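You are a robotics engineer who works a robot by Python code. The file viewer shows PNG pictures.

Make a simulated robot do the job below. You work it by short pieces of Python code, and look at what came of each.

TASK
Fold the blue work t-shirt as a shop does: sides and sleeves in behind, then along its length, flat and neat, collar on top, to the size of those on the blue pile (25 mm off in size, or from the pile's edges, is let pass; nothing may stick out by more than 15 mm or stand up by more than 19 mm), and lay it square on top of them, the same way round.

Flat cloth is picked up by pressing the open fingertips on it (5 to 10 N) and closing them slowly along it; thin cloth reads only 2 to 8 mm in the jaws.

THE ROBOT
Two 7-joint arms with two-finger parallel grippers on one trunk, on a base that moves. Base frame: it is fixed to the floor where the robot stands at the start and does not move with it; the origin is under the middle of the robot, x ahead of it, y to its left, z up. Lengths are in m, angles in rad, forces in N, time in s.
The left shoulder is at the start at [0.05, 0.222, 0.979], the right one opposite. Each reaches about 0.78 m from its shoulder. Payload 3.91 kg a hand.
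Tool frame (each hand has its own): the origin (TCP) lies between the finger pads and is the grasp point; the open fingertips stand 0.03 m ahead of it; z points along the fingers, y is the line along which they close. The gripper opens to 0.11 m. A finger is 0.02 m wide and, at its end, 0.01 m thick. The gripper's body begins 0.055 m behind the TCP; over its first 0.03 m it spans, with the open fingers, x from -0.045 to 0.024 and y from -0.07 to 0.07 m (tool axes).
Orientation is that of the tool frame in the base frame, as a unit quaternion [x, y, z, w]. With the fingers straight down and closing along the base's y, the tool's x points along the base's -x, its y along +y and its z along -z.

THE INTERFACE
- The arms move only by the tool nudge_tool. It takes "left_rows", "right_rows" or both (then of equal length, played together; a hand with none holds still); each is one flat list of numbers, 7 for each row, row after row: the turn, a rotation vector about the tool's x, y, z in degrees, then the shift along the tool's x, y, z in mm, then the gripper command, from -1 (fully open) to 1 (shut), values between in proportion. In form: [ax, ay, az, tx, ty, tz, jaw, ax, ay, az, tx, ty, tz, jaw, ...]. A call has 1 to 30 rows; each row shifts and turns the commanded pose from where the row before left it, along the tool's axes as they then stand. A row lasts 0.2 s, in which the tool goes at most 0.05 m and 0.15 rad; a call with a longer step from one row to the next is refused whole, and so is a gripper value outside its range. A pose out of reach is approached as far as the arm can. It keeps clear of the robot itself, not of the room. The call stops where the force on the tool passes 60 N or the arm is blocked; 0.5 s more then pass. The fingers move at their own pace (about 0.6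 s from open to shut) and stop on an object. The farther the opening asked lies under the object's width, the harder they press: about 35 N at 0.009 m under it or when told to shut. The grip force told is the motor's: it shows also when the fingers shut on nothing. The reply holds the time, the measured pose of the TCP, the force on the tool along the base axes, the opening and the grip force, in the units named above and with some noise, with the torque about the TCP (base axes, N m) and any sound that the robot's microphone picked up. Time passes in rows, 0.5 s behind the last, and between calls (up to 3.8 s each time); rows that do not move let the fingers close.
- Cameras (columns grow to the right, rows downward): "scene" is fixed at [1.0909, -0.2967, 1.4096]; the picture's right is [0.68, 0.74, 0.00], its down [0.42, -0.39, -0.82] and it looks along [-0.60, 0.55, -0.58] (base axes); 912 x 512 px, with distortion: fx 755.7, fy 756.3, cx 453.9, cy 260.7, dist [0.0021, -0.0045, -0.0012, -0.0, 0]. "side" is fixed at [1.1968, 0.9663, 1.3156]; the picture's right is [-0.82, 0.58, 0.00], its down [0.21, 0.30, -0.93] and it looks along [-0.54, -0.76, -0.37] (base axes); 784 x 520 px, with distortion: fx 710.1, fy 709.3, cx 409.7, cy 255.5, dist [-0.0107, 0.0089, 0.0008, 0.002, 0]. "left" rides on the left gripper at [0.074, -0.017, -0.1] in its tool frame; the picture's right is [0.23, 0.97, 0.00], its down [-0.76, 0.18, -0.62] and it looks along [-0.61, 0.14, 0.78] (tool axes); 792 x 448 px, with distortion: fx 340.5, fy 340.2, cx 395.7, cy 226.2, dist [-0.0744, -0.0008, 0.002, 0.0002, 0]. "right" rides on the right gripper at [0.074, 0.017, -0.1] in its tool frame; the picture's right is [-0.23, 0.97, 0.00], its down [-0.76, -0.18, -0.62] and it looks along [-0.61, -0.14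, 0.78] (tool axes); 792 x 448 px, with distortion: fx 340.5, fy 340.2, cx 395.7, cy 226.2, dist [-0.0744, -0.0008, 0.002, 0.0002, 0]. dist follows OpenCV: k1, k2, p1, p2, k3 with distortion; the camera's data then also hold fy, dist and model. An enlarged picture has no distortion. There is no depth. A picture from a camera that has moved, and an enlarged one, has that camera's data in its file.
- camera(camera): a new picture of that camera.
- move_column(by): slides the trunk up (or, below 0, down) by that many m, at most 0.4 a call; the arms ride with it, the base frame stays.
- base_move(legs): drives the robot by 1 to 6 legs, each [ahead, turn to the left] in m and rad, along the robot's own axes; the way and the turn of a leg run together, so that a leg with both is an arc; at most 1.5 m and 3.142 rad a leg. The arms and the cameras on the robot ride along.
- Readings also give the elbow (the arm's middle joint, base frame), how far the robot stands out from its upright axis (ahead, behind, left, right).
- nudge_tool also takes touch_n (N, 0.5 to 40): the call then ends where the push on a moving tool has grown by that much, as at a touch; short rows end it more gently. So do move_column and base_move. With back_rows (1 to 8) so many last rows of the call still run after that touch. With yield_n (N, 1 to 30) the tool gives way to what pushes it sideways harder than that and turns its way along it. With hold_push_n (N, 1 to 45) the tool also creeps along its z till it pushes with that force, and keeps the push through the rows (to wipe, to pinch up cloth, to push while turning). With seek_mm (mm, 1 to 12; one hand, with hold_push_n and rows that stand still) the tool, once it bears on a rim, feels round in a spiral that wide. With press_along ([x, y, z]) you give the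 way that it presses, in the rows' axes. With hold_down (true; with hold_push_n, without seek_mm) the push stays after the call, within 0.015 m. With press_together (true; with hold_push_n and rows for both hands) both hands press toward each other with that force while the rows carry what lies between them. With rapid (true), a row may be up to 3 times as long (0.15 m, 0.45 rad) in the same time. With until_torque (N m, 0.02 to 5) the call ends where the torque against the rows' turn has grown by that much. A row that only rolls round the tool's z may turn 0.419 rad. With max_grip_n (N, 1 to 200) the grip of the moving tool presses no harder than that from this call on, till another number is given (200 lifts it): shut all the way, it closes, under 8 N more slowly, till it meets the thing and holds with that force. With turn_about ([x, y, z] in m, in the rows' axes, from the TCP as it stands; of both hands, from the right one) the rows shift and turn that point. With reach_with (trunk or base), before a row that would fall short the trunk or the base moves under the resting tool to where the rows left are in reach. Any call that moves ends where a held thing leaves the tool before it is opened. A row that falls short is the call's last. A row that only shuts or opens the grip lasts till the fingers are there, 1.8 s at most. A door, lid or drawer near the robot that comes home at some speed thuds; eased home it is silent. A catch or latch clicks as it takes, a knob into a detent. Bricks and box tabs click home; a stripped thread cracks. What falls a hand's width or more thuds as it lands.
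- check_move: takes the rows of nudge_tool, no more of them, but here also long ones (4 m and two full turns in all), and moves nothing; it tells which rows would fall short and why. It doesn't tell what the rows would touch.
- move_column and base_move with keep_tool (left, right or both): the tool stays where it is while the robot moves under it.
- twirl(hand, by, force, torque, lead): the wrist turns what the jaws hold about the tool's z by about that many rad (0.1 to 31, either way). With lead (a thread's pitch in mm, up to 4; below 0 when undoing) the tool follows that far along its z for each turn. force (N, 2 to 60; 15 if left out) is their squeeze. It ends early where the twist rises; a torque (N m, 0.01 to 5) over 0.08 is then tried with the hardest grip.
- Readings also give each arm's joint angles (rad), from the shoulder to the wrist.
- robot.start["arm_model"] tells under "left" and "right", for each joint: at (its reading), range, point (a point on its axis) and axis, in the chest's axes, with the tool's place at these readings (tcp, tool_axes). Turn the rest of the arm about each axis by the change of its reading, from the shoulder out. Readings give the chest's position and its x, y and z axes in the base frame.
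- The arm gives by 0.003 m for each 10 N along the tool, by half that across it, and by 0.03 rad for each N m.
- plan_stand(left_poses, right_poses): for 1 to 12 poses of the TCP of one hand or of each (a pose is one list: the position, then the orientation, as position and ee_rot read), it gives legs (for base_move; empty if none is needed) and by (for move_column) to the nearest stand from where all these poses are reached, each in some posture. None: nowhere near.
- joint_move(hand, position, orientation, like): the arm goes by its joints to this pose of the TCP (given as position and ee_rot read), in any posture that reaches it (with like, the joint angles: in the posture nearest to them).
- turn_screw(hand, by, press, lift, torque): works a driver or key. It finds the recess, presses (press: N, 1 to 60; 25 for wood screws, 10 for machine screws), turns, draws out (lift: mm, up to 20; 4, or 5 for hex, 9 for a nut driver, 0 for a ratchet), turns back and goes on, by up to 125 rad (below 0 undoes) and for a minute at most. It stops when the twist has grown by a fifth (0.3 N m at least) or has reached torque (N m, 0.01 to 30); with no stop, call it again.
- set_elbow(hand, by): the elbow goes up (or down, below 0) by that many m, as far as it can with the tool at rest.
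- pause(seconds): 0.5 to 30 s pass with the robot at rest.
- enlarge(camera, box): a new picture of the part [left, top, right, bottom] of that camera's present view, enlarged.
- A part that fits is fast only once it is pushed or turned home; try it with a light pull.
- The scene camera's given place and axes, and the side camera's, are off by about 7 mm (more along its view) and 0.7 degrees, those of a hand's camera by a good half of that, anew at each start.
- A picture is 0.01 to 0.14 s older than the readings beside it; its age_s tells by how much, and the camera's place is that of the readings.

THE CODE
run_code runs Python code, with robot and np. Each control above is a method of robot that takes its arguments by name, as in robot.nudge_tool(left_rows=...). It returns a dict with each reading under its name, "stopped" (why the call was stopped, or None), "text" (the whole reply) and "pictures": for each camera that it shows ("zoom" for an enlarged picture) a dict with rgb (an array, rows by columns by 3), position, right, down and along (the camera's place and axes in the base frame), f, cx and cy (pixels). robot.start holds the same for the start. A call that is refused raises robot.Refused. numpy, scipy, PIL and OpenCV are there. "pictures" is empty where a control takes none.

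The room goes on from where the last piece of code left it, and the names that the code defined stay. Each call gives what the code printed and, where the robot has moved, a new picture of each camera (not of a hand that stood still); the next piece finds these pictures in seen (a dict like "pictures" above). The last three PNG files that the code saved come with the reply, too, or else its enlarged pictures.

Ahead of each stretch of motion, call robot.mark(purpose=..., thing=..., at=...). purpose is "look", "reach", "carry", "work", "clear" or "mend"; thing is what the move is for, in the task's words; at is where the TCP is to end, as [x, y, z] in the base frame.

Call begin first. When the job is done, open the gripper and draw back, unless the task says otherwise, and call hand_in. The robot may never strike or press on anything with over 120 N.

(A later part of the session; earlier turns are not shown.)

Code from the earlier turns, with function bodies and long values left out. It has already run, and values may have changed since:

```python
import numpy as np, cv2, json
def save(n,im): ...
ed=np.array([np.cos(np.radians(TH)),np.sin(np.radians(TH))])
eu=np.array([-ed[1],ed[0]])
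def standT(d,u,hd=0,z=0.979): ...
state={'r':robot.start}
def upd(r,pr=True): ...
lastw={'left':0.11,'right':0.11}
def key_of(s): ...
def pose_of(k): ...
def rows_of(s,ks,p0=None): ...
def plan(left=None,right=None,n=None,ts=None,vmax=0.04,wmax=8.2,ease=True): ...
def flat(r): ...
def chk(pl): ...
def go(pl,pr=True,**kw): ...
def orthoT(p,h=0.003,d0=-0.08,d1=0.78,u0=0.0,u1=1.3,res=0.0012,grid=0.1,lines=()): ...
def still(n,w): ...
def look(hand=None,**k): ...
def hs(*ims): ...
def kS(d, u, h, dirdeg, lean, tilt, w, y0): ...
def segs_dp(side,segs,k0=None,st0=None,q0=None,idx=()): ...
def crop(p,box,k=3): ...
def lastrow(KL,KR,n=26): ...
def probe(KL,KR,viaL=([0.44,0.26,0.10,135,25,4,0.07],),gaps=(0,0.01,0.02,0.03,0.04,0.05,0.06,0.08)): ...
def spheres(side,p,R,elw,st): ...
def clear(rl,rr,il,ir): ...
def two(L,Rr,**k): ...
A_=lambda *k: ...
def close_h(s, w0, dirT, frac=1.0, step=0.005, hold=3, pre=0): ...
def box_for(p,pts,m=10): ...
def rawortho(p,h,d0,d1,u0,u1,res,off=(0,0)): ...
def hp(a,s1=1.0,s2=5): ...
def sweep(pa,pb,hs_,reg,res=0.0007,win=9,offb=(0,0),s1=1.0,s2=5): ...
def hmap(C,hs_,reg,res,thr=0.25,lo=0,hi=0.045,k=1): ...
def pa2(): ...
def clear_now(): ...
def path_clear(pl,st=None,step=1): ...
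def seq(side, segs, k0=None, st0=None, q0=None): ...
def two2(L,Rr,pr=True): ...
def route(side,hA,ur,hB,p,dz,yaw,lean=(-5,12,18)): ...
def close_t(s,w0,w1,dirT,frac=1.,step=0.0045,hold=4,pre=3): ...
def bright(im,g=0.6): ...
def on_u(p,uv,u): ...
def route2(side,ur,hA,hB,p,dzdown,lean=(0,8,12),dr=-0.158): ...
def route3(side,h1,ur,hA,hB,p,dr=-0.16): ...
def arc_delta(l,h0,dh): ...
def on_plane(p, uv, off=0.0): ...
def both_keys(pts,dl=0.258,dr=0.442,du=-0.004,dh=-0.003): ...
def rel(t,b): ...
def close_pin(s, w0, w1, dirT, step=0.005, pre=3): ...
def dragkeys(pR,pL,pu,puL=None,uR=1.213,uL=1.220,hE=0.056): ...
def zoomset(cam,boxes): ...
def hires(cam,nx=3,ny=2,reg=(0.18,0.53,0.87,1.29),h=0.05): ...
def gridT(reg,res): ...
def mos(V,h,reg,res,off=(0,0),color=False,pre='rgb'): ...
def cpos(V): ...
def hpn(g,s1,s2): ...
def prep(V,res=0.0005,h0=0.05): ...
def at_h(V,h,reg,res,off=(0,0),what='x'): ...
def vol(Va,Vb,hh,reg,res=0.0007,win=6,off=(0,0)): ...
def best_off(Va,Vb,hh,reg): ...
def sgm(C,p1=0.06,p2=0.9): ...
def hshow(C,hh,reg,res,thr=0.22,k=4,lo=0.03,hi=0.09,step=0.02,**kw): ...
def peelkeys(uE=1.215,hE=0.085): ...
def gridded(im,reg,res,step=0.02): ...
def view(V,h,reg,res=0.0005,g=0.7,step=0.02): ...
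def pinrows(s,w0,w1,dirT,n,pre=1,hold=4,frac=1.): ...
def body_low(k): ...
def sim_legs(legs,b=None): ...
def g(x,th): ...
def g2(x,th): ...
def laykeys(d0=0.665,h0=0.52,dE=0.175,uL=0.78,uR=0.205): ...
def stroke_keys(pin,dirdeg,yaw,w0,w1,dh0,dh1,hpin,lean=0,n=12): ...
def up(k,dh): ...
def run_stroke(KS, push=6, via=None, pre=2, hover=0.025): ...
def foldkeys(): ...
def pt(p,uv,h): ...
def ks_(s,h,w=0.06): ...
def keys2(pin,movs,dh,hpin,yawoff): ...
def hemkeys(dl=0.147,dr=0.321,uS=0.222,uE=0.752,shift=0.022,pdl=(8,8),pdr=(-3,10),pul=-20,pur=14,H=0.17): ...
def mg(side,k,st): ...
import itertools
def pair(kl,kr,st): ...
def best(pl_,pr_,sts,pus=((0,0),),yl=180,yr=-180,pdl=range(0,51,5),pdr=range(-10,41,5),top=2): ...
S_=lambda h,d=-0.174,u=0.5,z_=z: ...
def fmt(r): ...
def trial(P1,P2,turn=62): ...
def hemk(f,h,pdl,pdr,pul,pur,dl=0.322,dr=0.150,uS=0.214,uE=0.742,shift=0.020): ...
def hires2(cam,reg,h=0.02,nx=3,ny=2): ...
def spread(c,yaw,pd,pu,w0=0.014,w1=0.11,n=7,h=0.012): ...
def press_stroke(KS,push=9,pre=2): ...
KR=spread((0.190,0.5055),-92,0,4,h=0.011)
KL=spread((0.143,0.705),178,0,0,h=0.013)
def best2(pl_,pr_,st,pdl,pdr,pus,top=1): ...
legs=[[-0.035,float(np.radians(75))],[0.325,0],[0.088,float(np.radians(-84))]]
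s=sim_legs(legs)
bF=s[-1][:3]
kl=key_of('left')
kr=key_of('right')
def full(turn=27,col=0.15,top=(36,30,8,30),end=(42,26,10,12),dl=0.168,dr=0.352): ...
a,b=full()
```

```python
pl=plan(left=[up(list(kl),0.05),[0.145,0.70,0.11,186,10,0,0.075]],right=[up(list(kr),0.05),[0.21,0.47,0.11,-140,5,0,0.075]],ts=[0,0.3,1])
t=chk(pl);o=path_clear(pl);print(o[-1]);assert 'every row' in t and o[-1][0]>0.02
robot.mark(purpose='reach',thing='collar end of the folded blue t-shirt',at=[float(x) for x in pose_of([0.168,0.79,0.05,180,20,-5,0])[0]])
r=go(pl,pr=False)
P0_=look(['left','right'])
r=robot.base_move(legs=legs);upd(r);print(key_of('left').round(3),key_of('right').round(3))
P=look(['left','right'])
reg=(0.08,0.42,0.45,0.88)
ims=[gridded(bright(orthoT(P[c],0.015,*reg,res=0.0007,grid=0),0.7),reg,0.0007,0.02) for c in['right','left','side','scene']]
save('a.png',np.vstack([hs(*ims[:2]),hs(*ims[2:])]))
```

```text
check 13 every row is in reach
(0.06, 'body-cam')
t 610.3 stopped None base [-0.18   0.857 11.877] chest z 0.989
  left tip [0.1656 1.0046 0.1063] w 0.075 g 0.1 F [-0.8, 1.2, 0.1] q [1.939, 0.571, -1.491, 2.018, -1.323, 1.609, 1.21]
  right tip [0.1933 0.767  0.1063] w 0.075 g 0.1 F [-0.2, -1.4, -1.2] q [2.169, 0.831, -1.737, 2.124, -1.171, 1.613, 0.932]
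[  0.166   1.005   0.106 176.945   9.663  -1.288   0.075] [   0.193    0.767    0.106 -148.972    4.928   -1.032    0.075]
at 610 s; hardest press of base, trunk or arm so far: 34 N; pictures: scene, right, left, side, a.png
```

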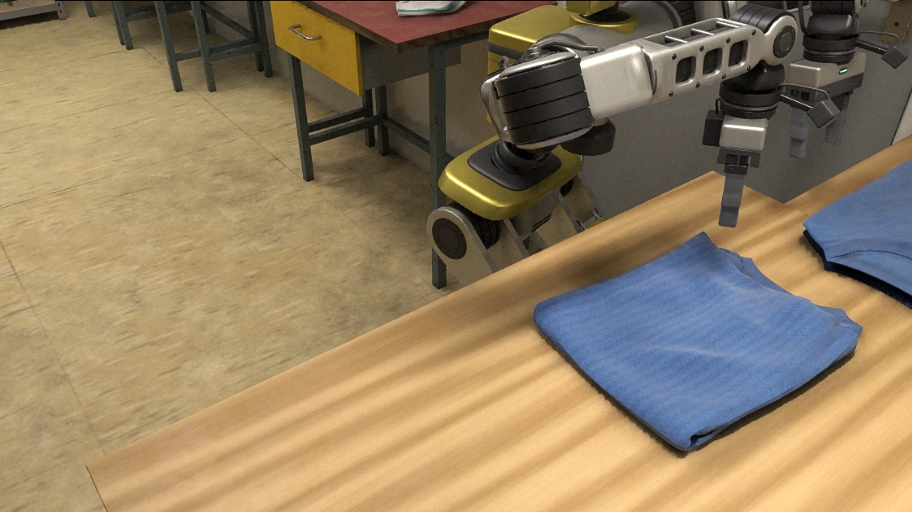

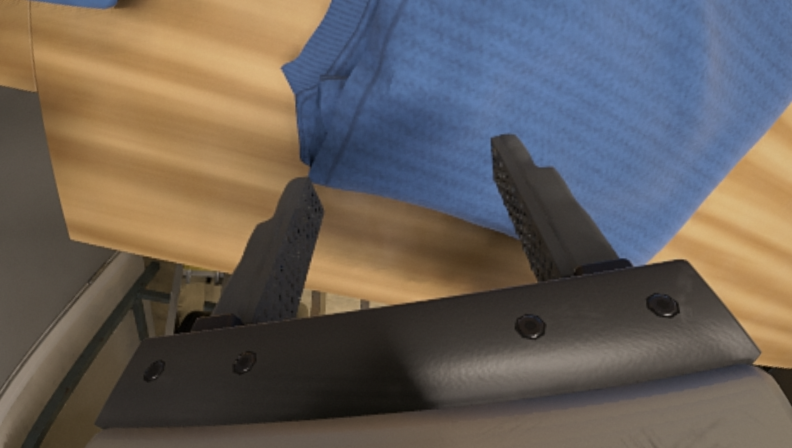

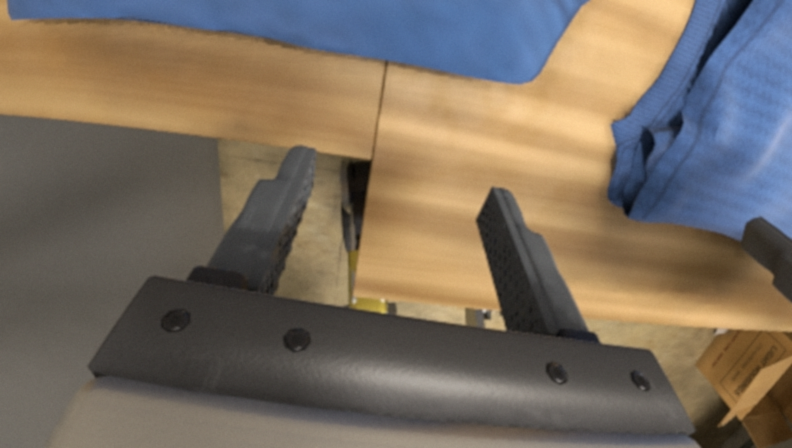

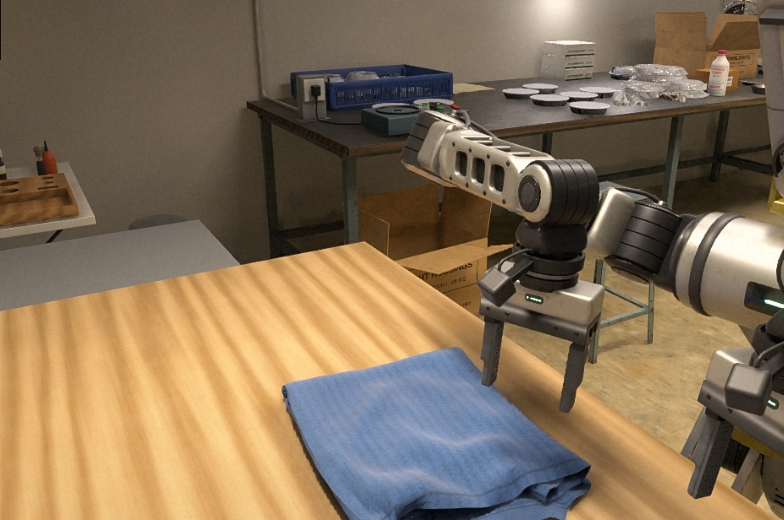

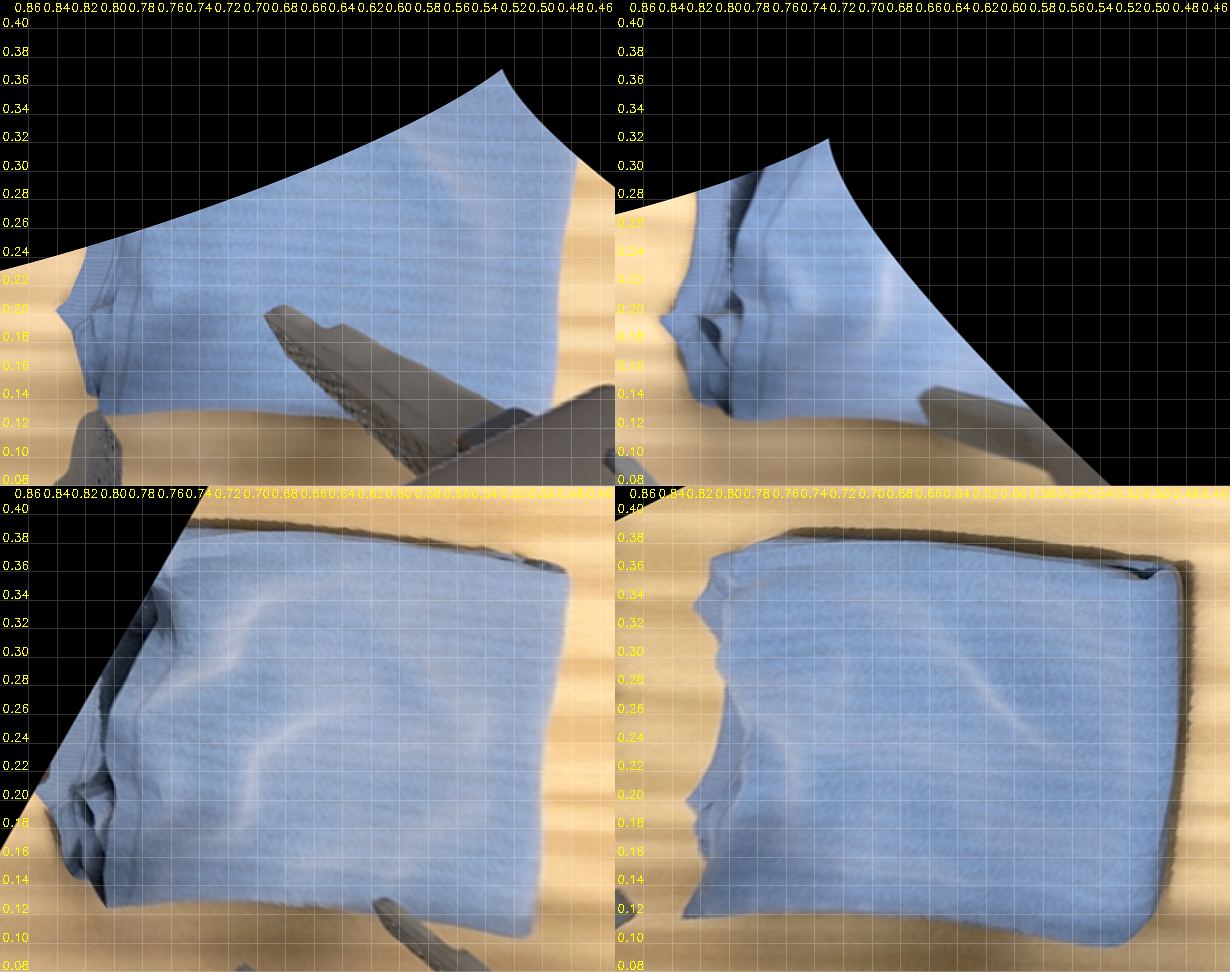

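```python
HL=[0.170,0.80,0.065,180,20,-5,0.075];HR=[0.354,0.80,0.065,-180,15,-5,0.075]
pl=plan(left=[[0.165,0.94,0.10,178,15,-3,0.075],HL],right=[[0.31,0.785,0.10,-170,10,-3,0.075],HR],ts=[0,0.5,1],vmax=0.035)
t=chk(pl);o=path_clear(pl);print(o);assert 'every row' in t and o[-1][0]>0.02
r=go(pl);print(clear_now())
P=look(['left','right'])
reg=(0.10,0.42,0.68,0.88)
ims=[gridded(bright(orthoT(P[c],0.008,*reg,res=0.0005,grid=0),0.7),reg,0.0005,0.02) for c in['right','left']]
save('a.png',hs(*ims))
```

```text
check 10 every row is in reach
('margins', 0.35, 0.55, 'D', np.float64(0.389), np.float64(0.428), [0.094, 0.091, 0.09, 0.092, 0.092, 0.079, 0.063, 0.046, 0.036, 0.031], (0.031, 'cam-wrist'))
t 612.7 stopped None base [-0.18   0.857 11.877] chest z 0.9899
  left tip [0.1695 0.8    0.0647] w 0.075 g 0.0 F [-1.5, 0.9, -0.8] q [1.922, -0.058, -1.56, 1.815, -1.588, 1.426, 1.693]
  right tip [0.3537 0.7997 0.065 ] w 0.075 g 0.1 F [-0.5, -1.4, 0.0] q [2.012, 0.574, -1.89, 1.635, -1.48, 1.471, 1.222]
[(0.032, 'cam-wrist'), (0.039, 'cam-flange'), (0.042, 'cam-fore'), (0.063, 'cam-body'), (0.088, 'wrist-fore')]
at 613 s; hardest press of base, trunk or arm so far: 34 N; pictures: scene, right, left, side, a.png
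```

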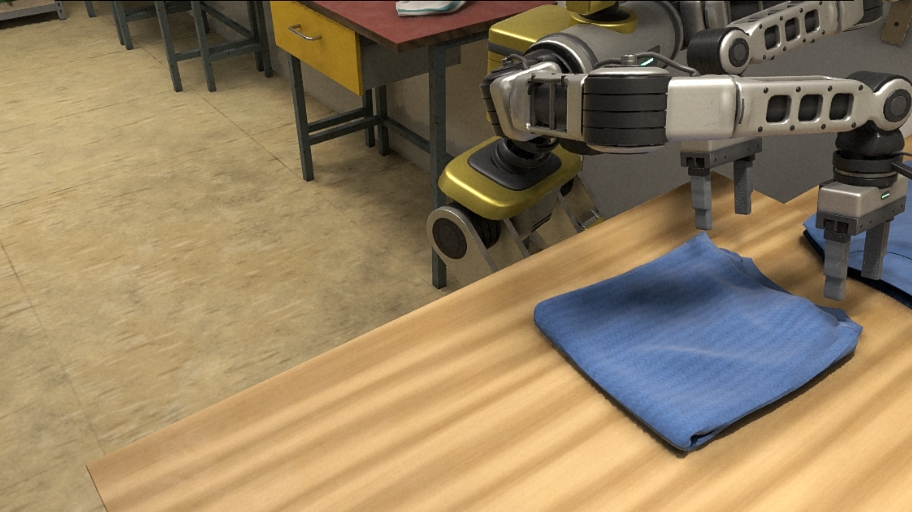

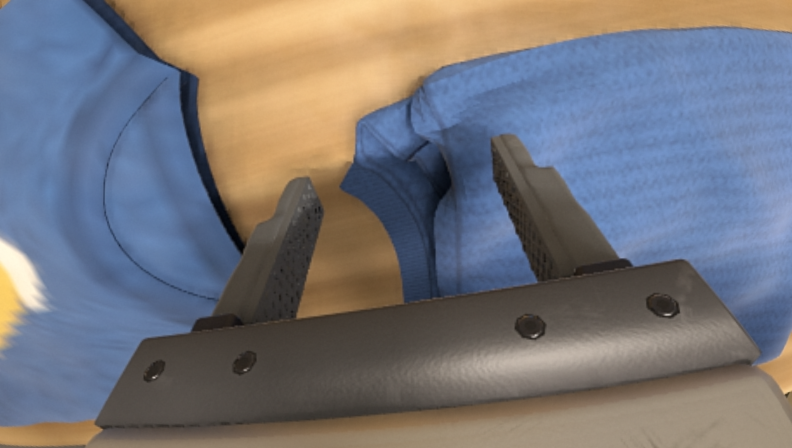

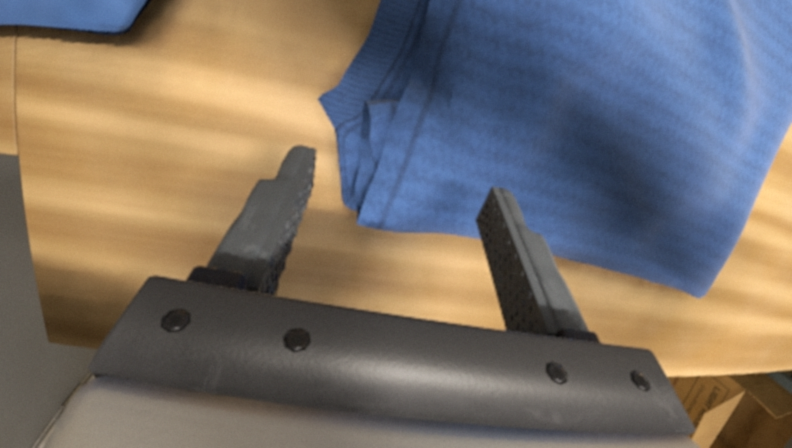

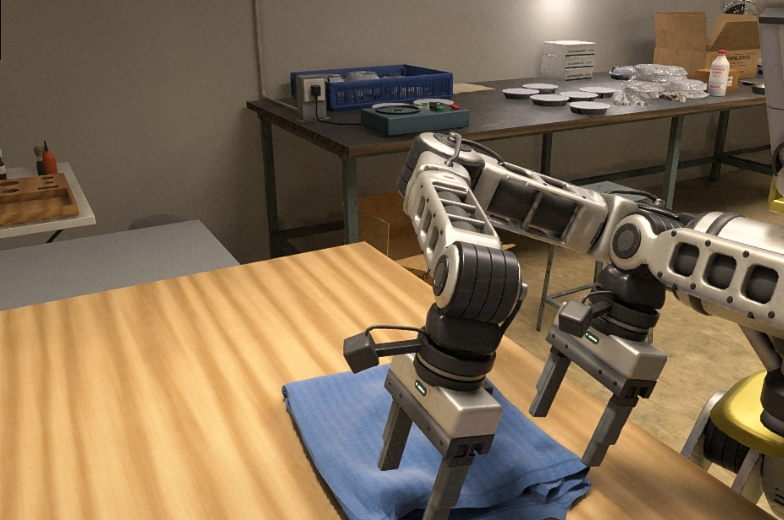

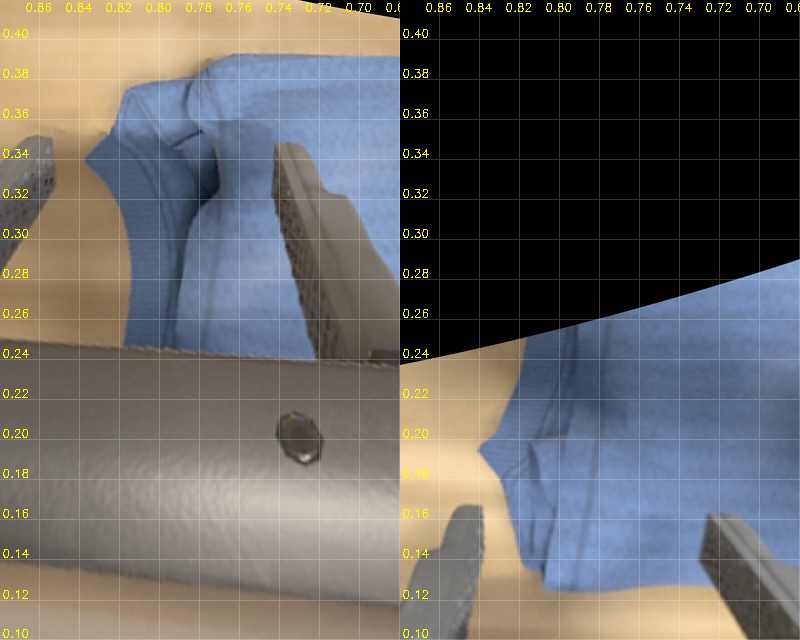

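```python
z3=robot.enlarge(camera='right',box=[320,50,560,260])['pictures']['zoom'];z4=robot.enlarge(camera='left',box=[290,40,510,250])['pictures']['zoom']
save('a.png',bright(z3['rgb'],0.65));save('b.png',bright(z4['rgb'],0.65))
z2=robot.enlarge(camera='side',box=[340,440,600,520])['pictures']['zoom'];save('c.png',bright(z2['rgb'],0.6))
```

```text
at 613 s; hardest press of base, trunk or arm so far: 34 N; pictures: a.png, b.png, c.png
```

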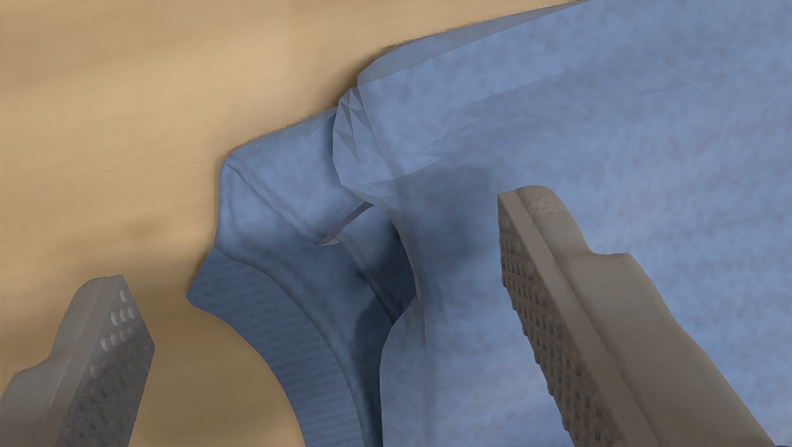

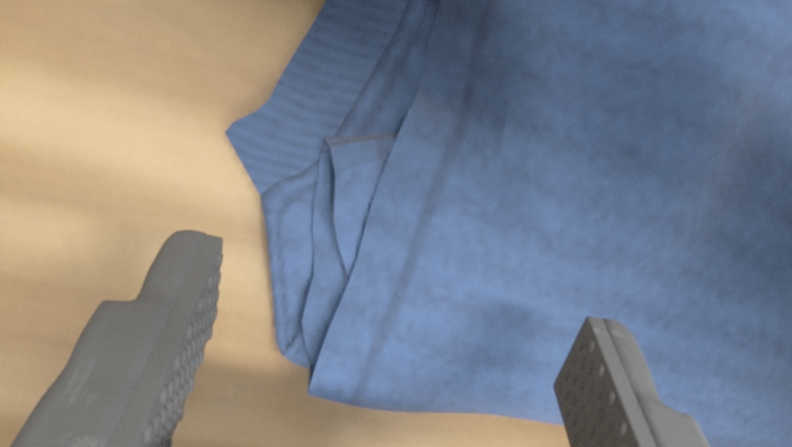

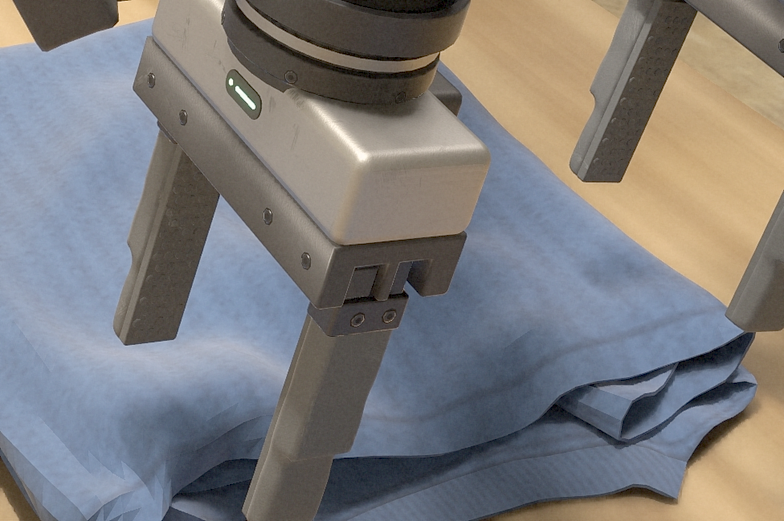

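```python
ANG=85.6;cA=np.array([np.cos(np.radians(ANG)),np.sin(np.radians(ANG))])
def pinch_keys(inner,w0,lean,yaw,hin,n=13,dh0=0.0058,tmax=9):
    out=[]
    for w in np.linspace(w0,0.008,n+1):
        sep=w+0.01;dh=min(dh0,sep*np.sin(np.radians(tmax)));p=np.array(inner)+cA*sep/2
        out.append(kS(p[0],p[1],hin-dh/2,ANG,lean,np.degrees(np.arcsin(dh/sep/np.cos(np.radians(lean)))),w,yaw))
    return out
PL=pinch_keys((0.166,0.746),0.064,20,ANG+90,0.0125);PR=pinch_keys((0.350,0.733),0.074,15,ANG-270,0.0117)
print(np.round(PL[0],3),np.round(PR[0],3),np.round(PL[-1],3))
pl=plan(left=[up(PL[0],0.035),PL[0]],right=[up(PR[0],0.035),PR[0]],ts=[0,0.45,1],n=8)
t=chk(pl);o=path_clear(pl);print(o);assert 'every row' in t and o[-1][0]>0.02
robot.mark(purpose='reach',thing='collar end of the folded blue t-shirt',at=[float(x) for x in pose_of(PL[0])[0]])
r=go(pl)
P=look(['left','right'])
z2=robot.enlarge(camera='side',box=[330,400,610,520])['pictures']['zoom'];save('c.png',bright(z2['rgb'],0.65))
```

```text
[  0.169   0.783   0.01  175.6    19.574  -6.305   0.064] [   0.353    0.775    0.009 -184.4     14.641   -5.238    0.074] [  0.167   0.755   0.011 175.6    19.206 -11.089   0.008]
check 8 every row is in reach
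('margins', 0.29, 0.58, 'D', np.float64(0.394), np.float64(0.424), [0.032, 0.032, 0.031, 0.031, 0.031, 0.031, 0.031, 0.031], (0.031, 'cam-wrist'))
t 615.4 stopped None base [-0.18   0.857 11.877] chest z 0.9899
  left tip [0.1681 0.783  0.0107] w 0.0651 g 0.0 F [-0.8, 0.6, 1.6] q [1.833, -0.115, -1.663, 1.813, -1.709, 1.333, 1.693]
  right tip [0.3531 0.7747 0.0106] w 0.0722 g 0.6 F [-0.3, -2.1, 5.3] q [1.932, 0.644, -1.948, 1.714, -1.587, 1.391, 1.323]
at 616 s; hardest press of base, trunk or arm so far: 34 N; pictures: scene, right, left, side, c.png
```

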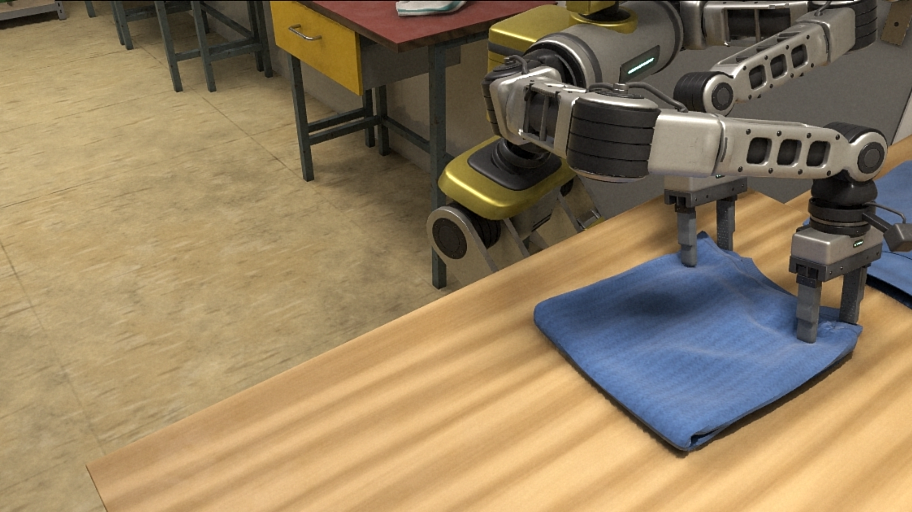

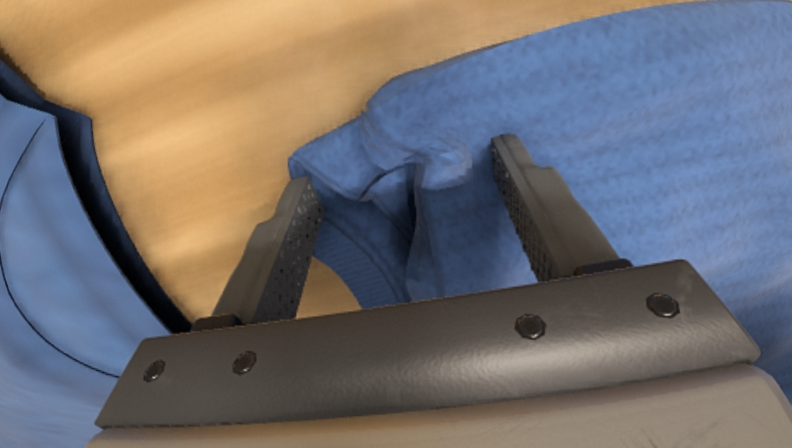

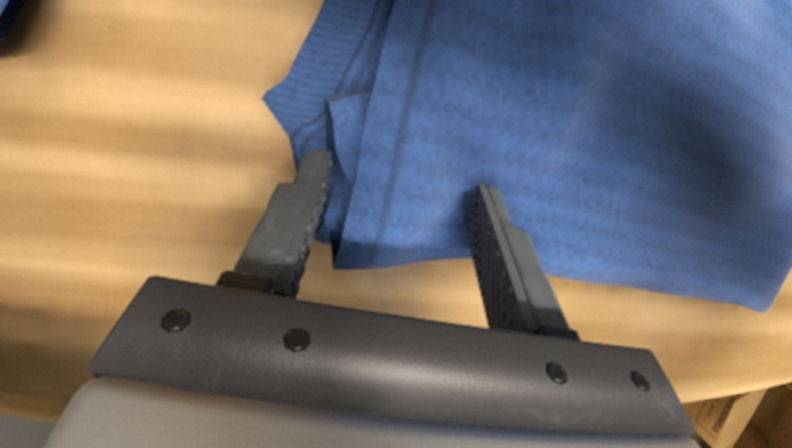

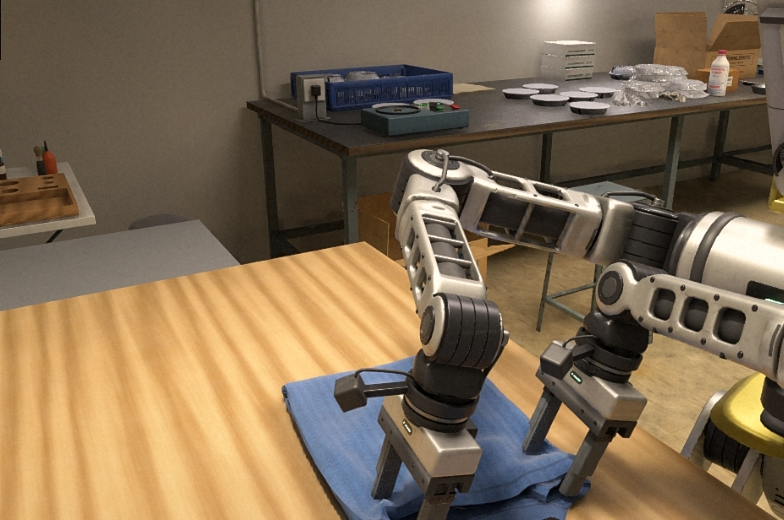

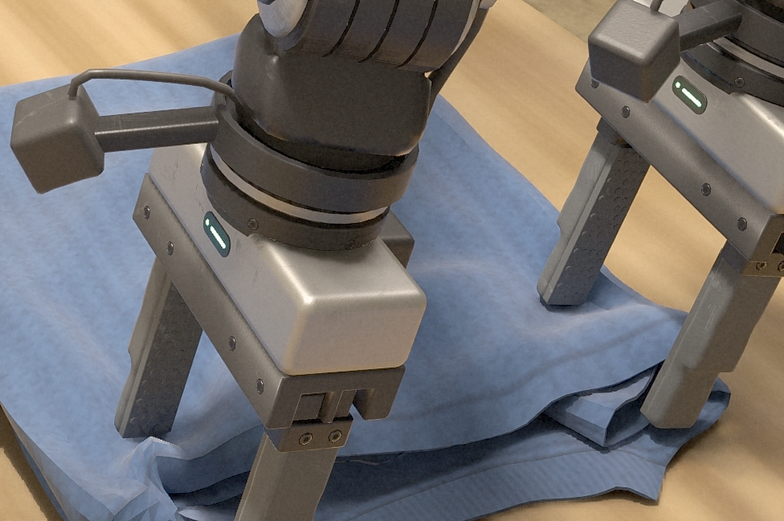

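```python
PL=pinch_keys((0.166,0.746),0.064,20,ANG+90,0.0122,dh0=0.0072,tmax=11);PR=pinch_keys((0.350,0.733),0.074,15,ANG-270,0.0135,dh0=0.0092,tmax=12)
m0={s_:np.array(state['r'][s_+'_moment']) for s_ in('left','right')}
rows={s_:flat(rows_of(s_,[K[0]]))+still(3,K[0][6]) for s_,K in(('left',PL),('right',PR))}
robot.mark(purpose='work',thing='pinch the collar end of the folded blue t-shirt',at=[float(x) for x in pose_of(PL[-1])[0]])
r=robot.nudge_tool(left_rows=rows['left'],right_rows=rows['right'],hold_push_n=6,press_along=pa2());upd(r)
for s_ in('left','right'):
    M=np.array(r[s_+'_moment']);F=np.array(r[s_+'_contact_force']);print(s_,key_of(s_).round(4),'M about d',round(float(M[:2]@ed),3),'before',round(float(m0[s_][:2]@ed),3),'Fu',round(float(F[:2]@eu),2),'Fz',F[2])
```

```text
t 616.9 stopped None base [-0.18   0.857 11.877] chest z 0.9899
  left tip [0.1693 0.7825 0.008 ] w 0.0635 g 0.2 F [-1.6, 1.3, 7.3] q [1.822, -0.103, -1.669, 1.82, -1.723, 1.314, 1.684]
  right tip [0.3532 0.7747 0.0095] w 0.0725 g 1.1 F [-1.2, -1.4, 5.5] q [1.93, 0.616, -1.955, 1.695, -1.587, 1.417, 1.33]
left [  0.1693   0.7825   0.008  175.3034  19.6476  -7.5926   0.064 ] M about d -0.255 before -0.186 Fu 1.14 Fz 7.3
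right [   0.3532    0.7747    0.0095 -184.3942   14.5614   -7.7989    0.074 ] M about d -0.152 before -0.217 Fu -1.51 Fz 5.5
at 617 s; hardest press of base, trunk or arm so far: 34 N; pictures: scene, left, side
```

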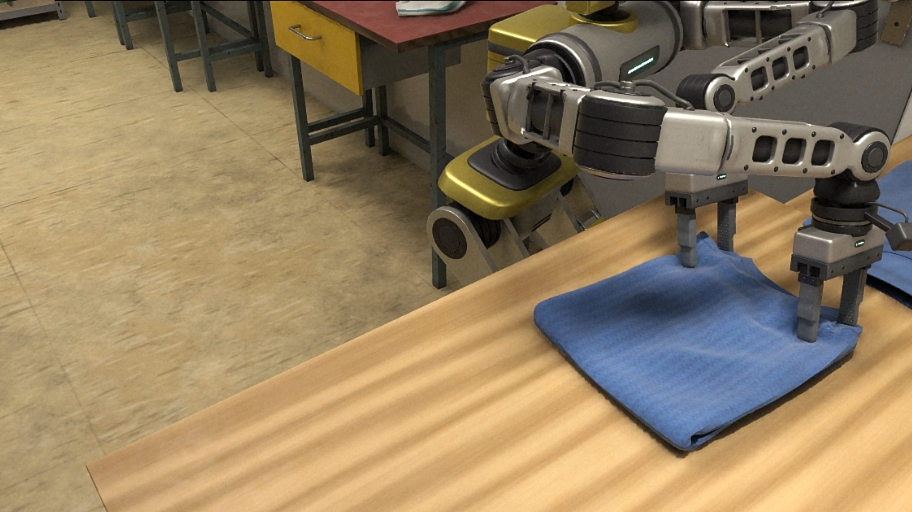

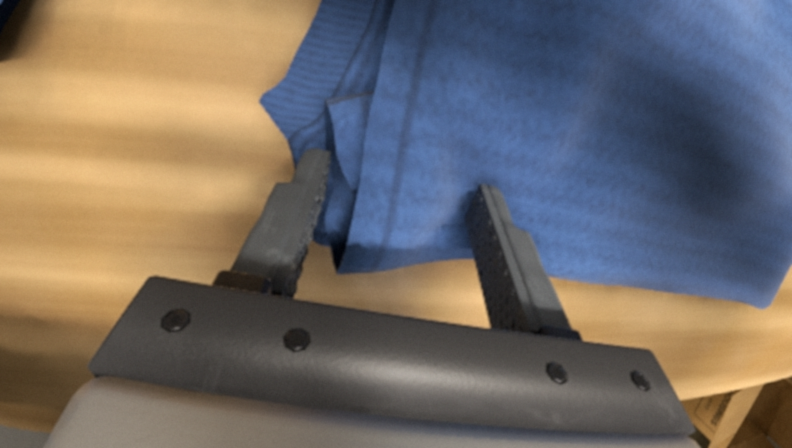

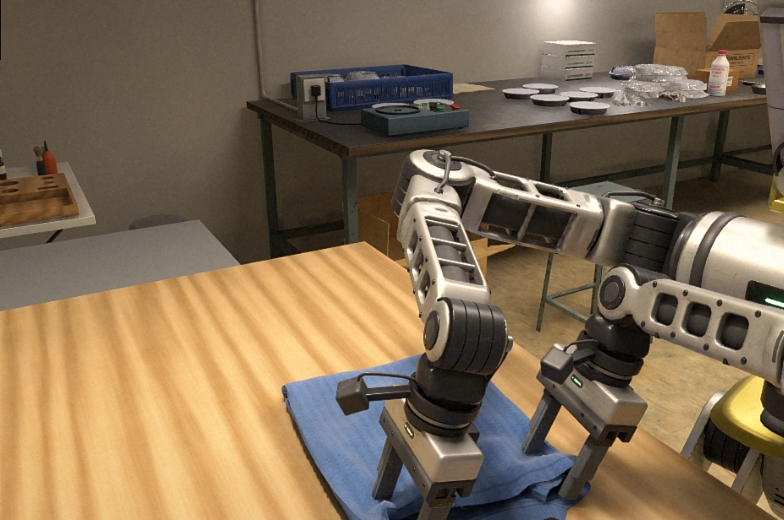

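```python
PR2=pinch_keys((0.350,0.733),0.074,15,ANG-270,0.0135,dh0=0.0099,tmax=12)
rows={'left':flat(rows_of('left',[PL[0]]+PL[1:],pose_of(PL[0])))+still(4,0),'right':flat(rows_of('right',PR2,pose_of(PR[0])))+still(4,0)}
r=robot.nudge_tool(left_rows=rows['left'],right_rows=rows['right'],hold_push_n=6,press_along=pa2());lastw['left']=0;lastw['right']=0;upd(r)
P=look(['left','right'])
z2=robot.enlarge(camera='side',box=[330,400,610,520])['pictures']['zoom'];save('c.png',bright(z2['rgb'],0.65))
z3=robot.enlarge(camera='right',box=[270,50,530,300])['pictures']['zoom'];z4=robot.enlarge(camera='left',box=[270,40,530,290])['pictures']['zoom']
save('a.png',bright(z3['rgb'],0.65));save('b.png',bright(z4['rgb'],0.65))
```

```text
t 621.0 stopped None base [-0.18   0.857 11.877] chest z 0.9899
  left tip [0.1686 0.7562 0.012 ] w 0.0105 g 33.2 F [0.2, 3.3, 6.0] q [1.791, -0.122, -1.644, 1.798, -1.758, 1.255, 1.702]
  right tip [0.3513 0.7436 0.0151] w 0.0087 g 27.2 F [1.3, 0.0, 6.4] q [1.958, 0.644, -1.984, 1.712, -1.6, 1.494, 1.304]
at 621 s; hardest press of base, trunk or arm so far: 34 N; pictures: scene, right, left, side, c.png, a.png, b.png
```

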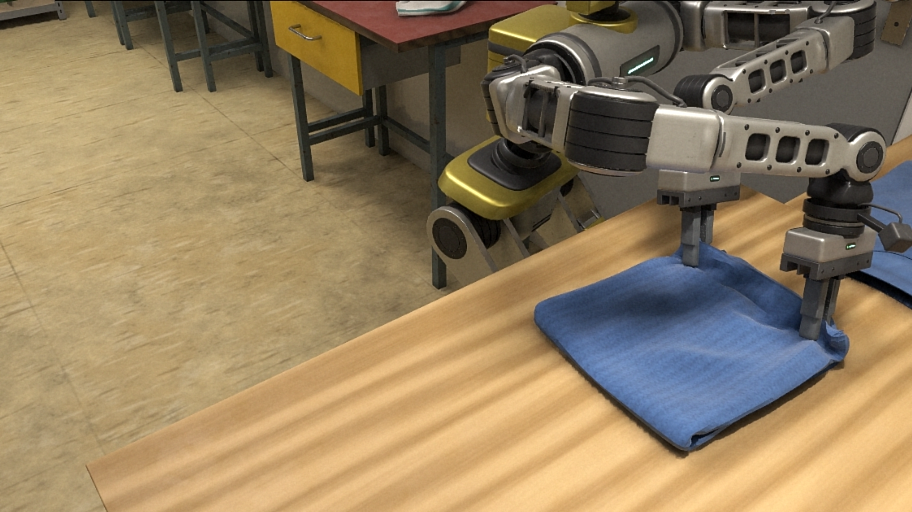

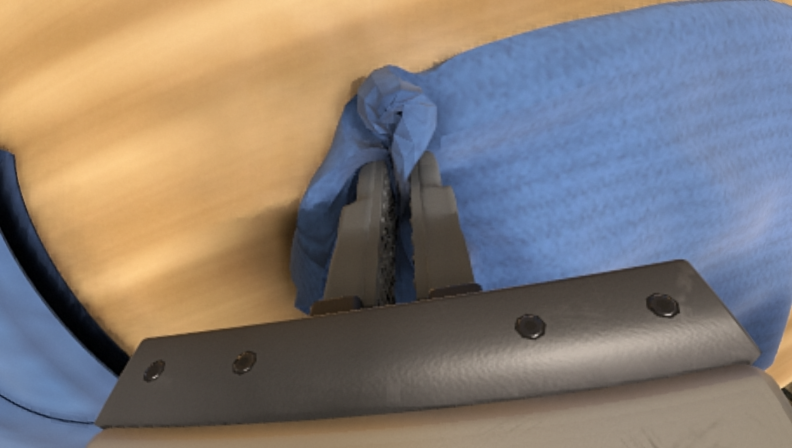

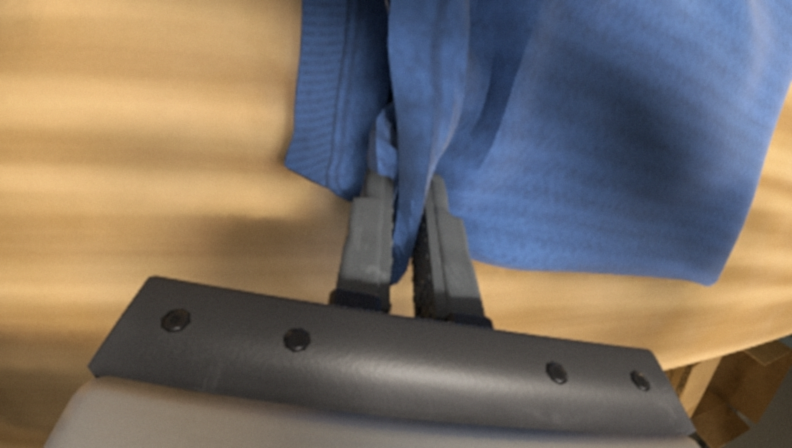

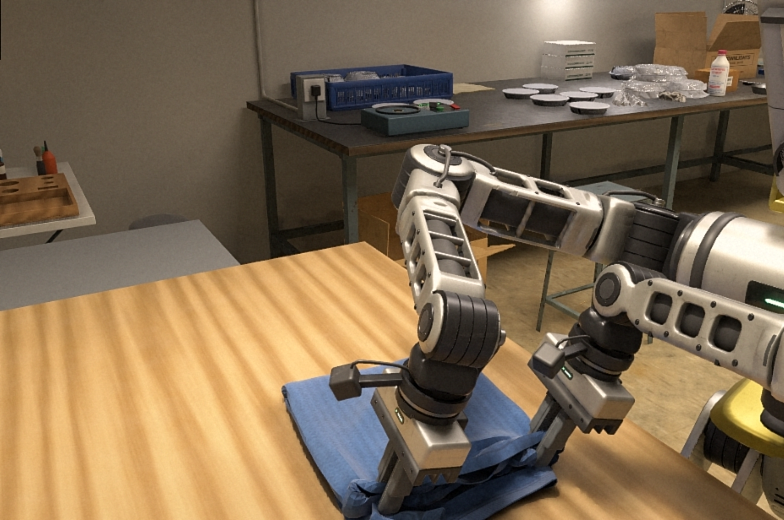

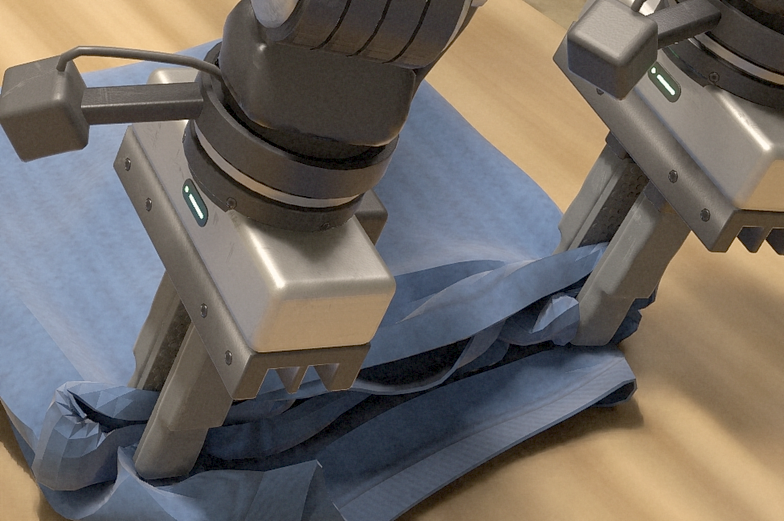

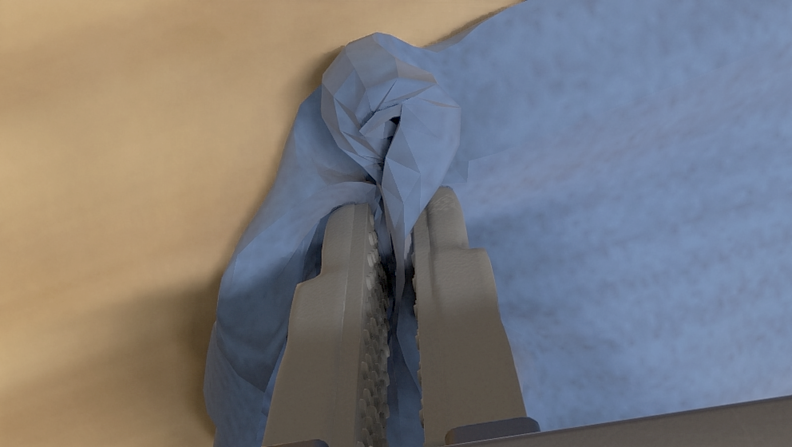

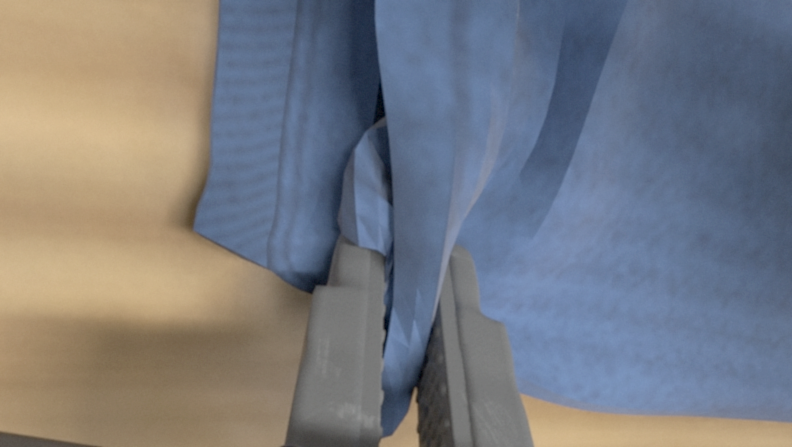

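```python
kl=key_of('left');kr=key_of('right');print(kl.round(3),kr.round(3))
L1=[kl[0]+0.001,kl[1]+0.006,0.075,176,21,-9,0];R1=[kr[0]+0.003,kr[1]+0.008,0.077,-184,15,-9,0]
pl=plan(left=[L1],right=[R1],n=7)
for s_ in pl['rows']: pl['rows'][s_][:,6]=1
o=path_clear(pl);print(o[-1])
robot.mark(purpose='carry',thing='folded blue t-shirt',at=[float(x) for x in pose_of([0.255,0.985,0.06,180,42,10,0])[0]])
r=go(pl)
P=look(['left','right'])
z2=robot.enlarge(camera='side',box=[320,370,610,520])['pictures']['zoom'];save('c.png',bright(z2['rgb'],0.6))
z5=robot.enlarge(camera='scene',box=[620,170,900,420])['pictures']['zoom'];save('b.png',bright(z5['rgb'],0.7))
```

```text
[  0.169   0.756   0.012 175.622  19.388 -12.968   0.   ] [   0.351    0.744    0.015 -184.434   14.167  -13.231    0.   ]
(0.032, 'cam-wrist')
t 622.8 stopped None base [-0.18   0.857 11.877] chest z 0.9899
  left tip [0.1689 0.761  0.0723] w 0.0102 g 32.0 F [-0.6, 1.6, -0.1] q [1.908, -0.134, -1.527, 1.747, -1.623, 1.389, 1.642]
  right tip [0.3541 0.7503 0.0729] w 0.0081 g 25.3 F [-0.5, -0.9, -1.5] q [2.039, 0.672, -1.897, 1.681, -1.511, 1.552, 1.227]
at 623 s; hardest press of base, trunk or arm so far: 34 N; pictures: scene, right, left, side, c.png, b.png
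```

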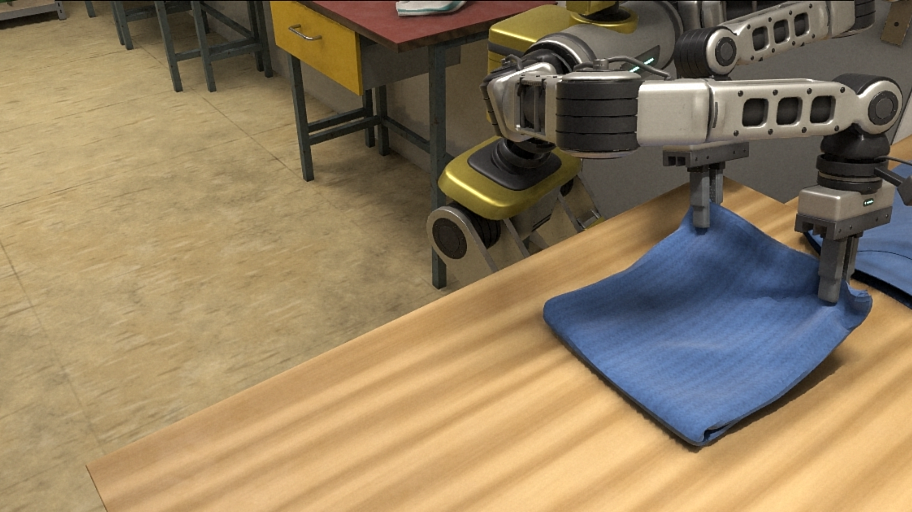

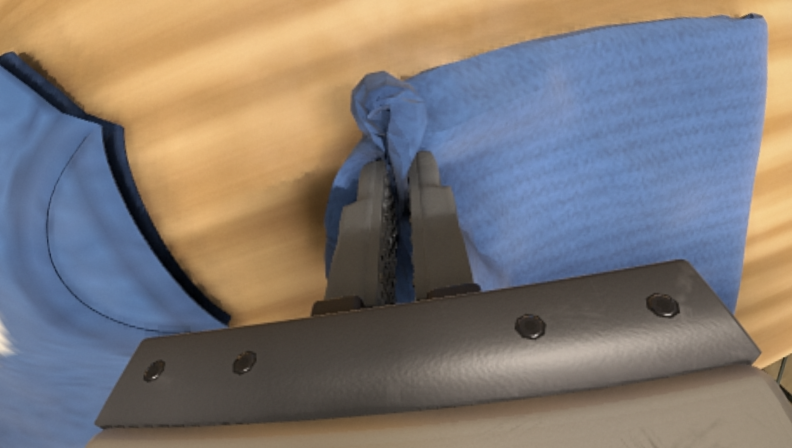

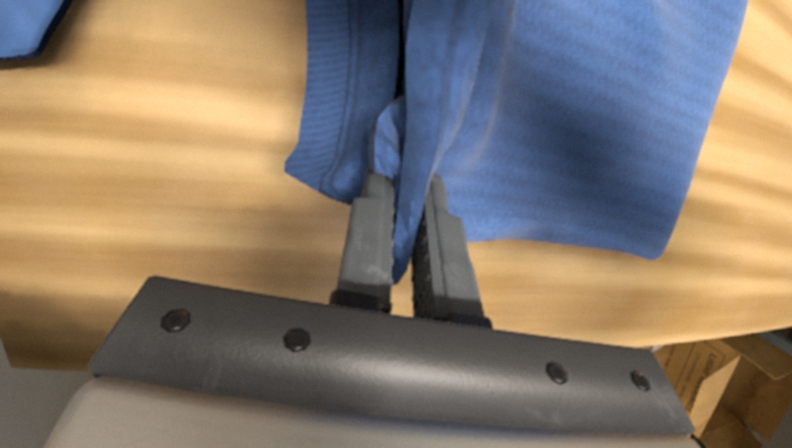

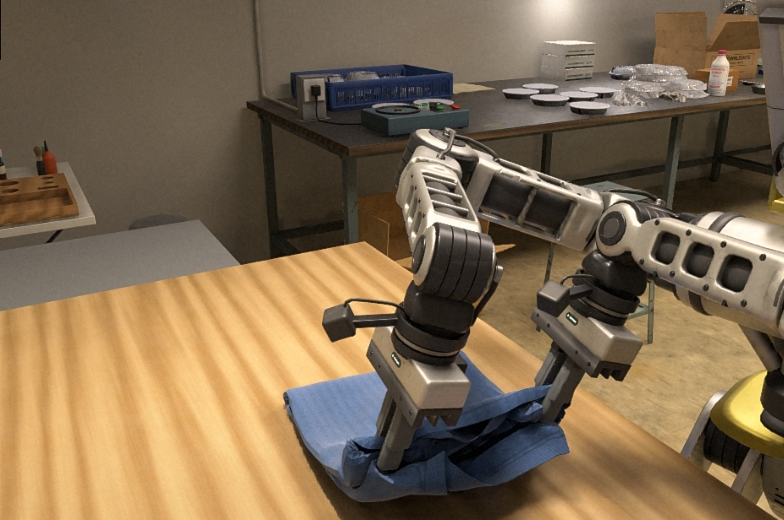

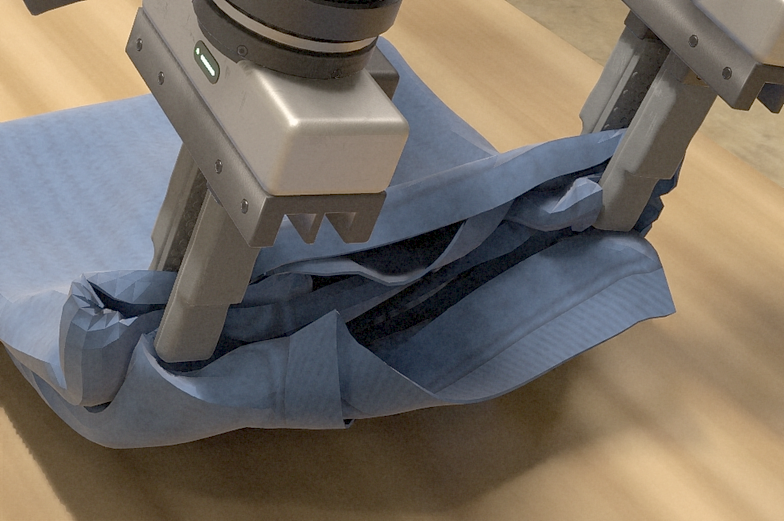

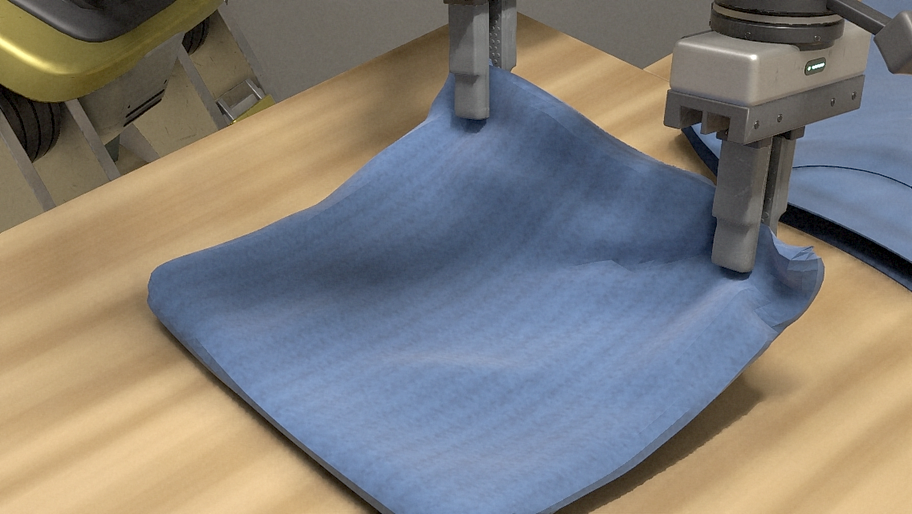

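```python
LL=[[0.178,0.785,0.15,178,24,-5,0],[0.186,0.815,0.205,180,28,0,0]];RR=[[0.365,0.778,0.15,-182,17,-5,0],[0.374,0.815,0.207,-180,20,0,0]]
pl=plan(left=LL,right=RR,vmax=0.022)
for s_ in pl['rows']: pl['rows'][s_][:,6]=1
t=chk(pl);o=path_clear(pl);print(o[-1]);assert 'every row' in t and o[-1][0]>0.02
r=go(pl,pr=False);assert not r['stopped']
r=robot.move_column(by=0.14);upd(r);print(clear_now())
P=look(['left','right'])
z2=robot.enlarge(camera='side',box=[330,180,650,520])['pictures']['zoom'];save('c.png',bright(z2['rgb'],0.7))
z5=robot.enlarge(camera='scene',box=[600,0,912,340])['pictures']['zoom'];save('b.png',bright(z5['rgb'],0.7))
```

```text
check 9 every row is in reach
(0.035, 'cam-wrist')
t 628.2 stopped None base [-0.18   0.857 11.877] chest z 1.1242
  left tip [0.1867 0.8145 0.3441] w 0.0099 g 31.9 F [-0.7, 1.1, -0.1] q [2.168, -0.061, -1.36, 1.606, -1.454, 1.672, 1.51]
  right tip [0.3739 0.8145 0.3458] w 0.0081 g 25.1 F [-0.8, 0.5, -1.7] q [2.185, 0.499, -1.738, 1.377, -1.381, 1.632, 1.047]
[(0.034, 'cam-wrist'), (0.036, 'cam-fore'), (0.047, 'cam-flange'), (0.072, 'body-fore'), (0.076, 'flange-fore')]
at 629 s; hardest press of base, trunk or arm so far: 34 N; pictures: scene, right, left, side, c.png, b.png
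```

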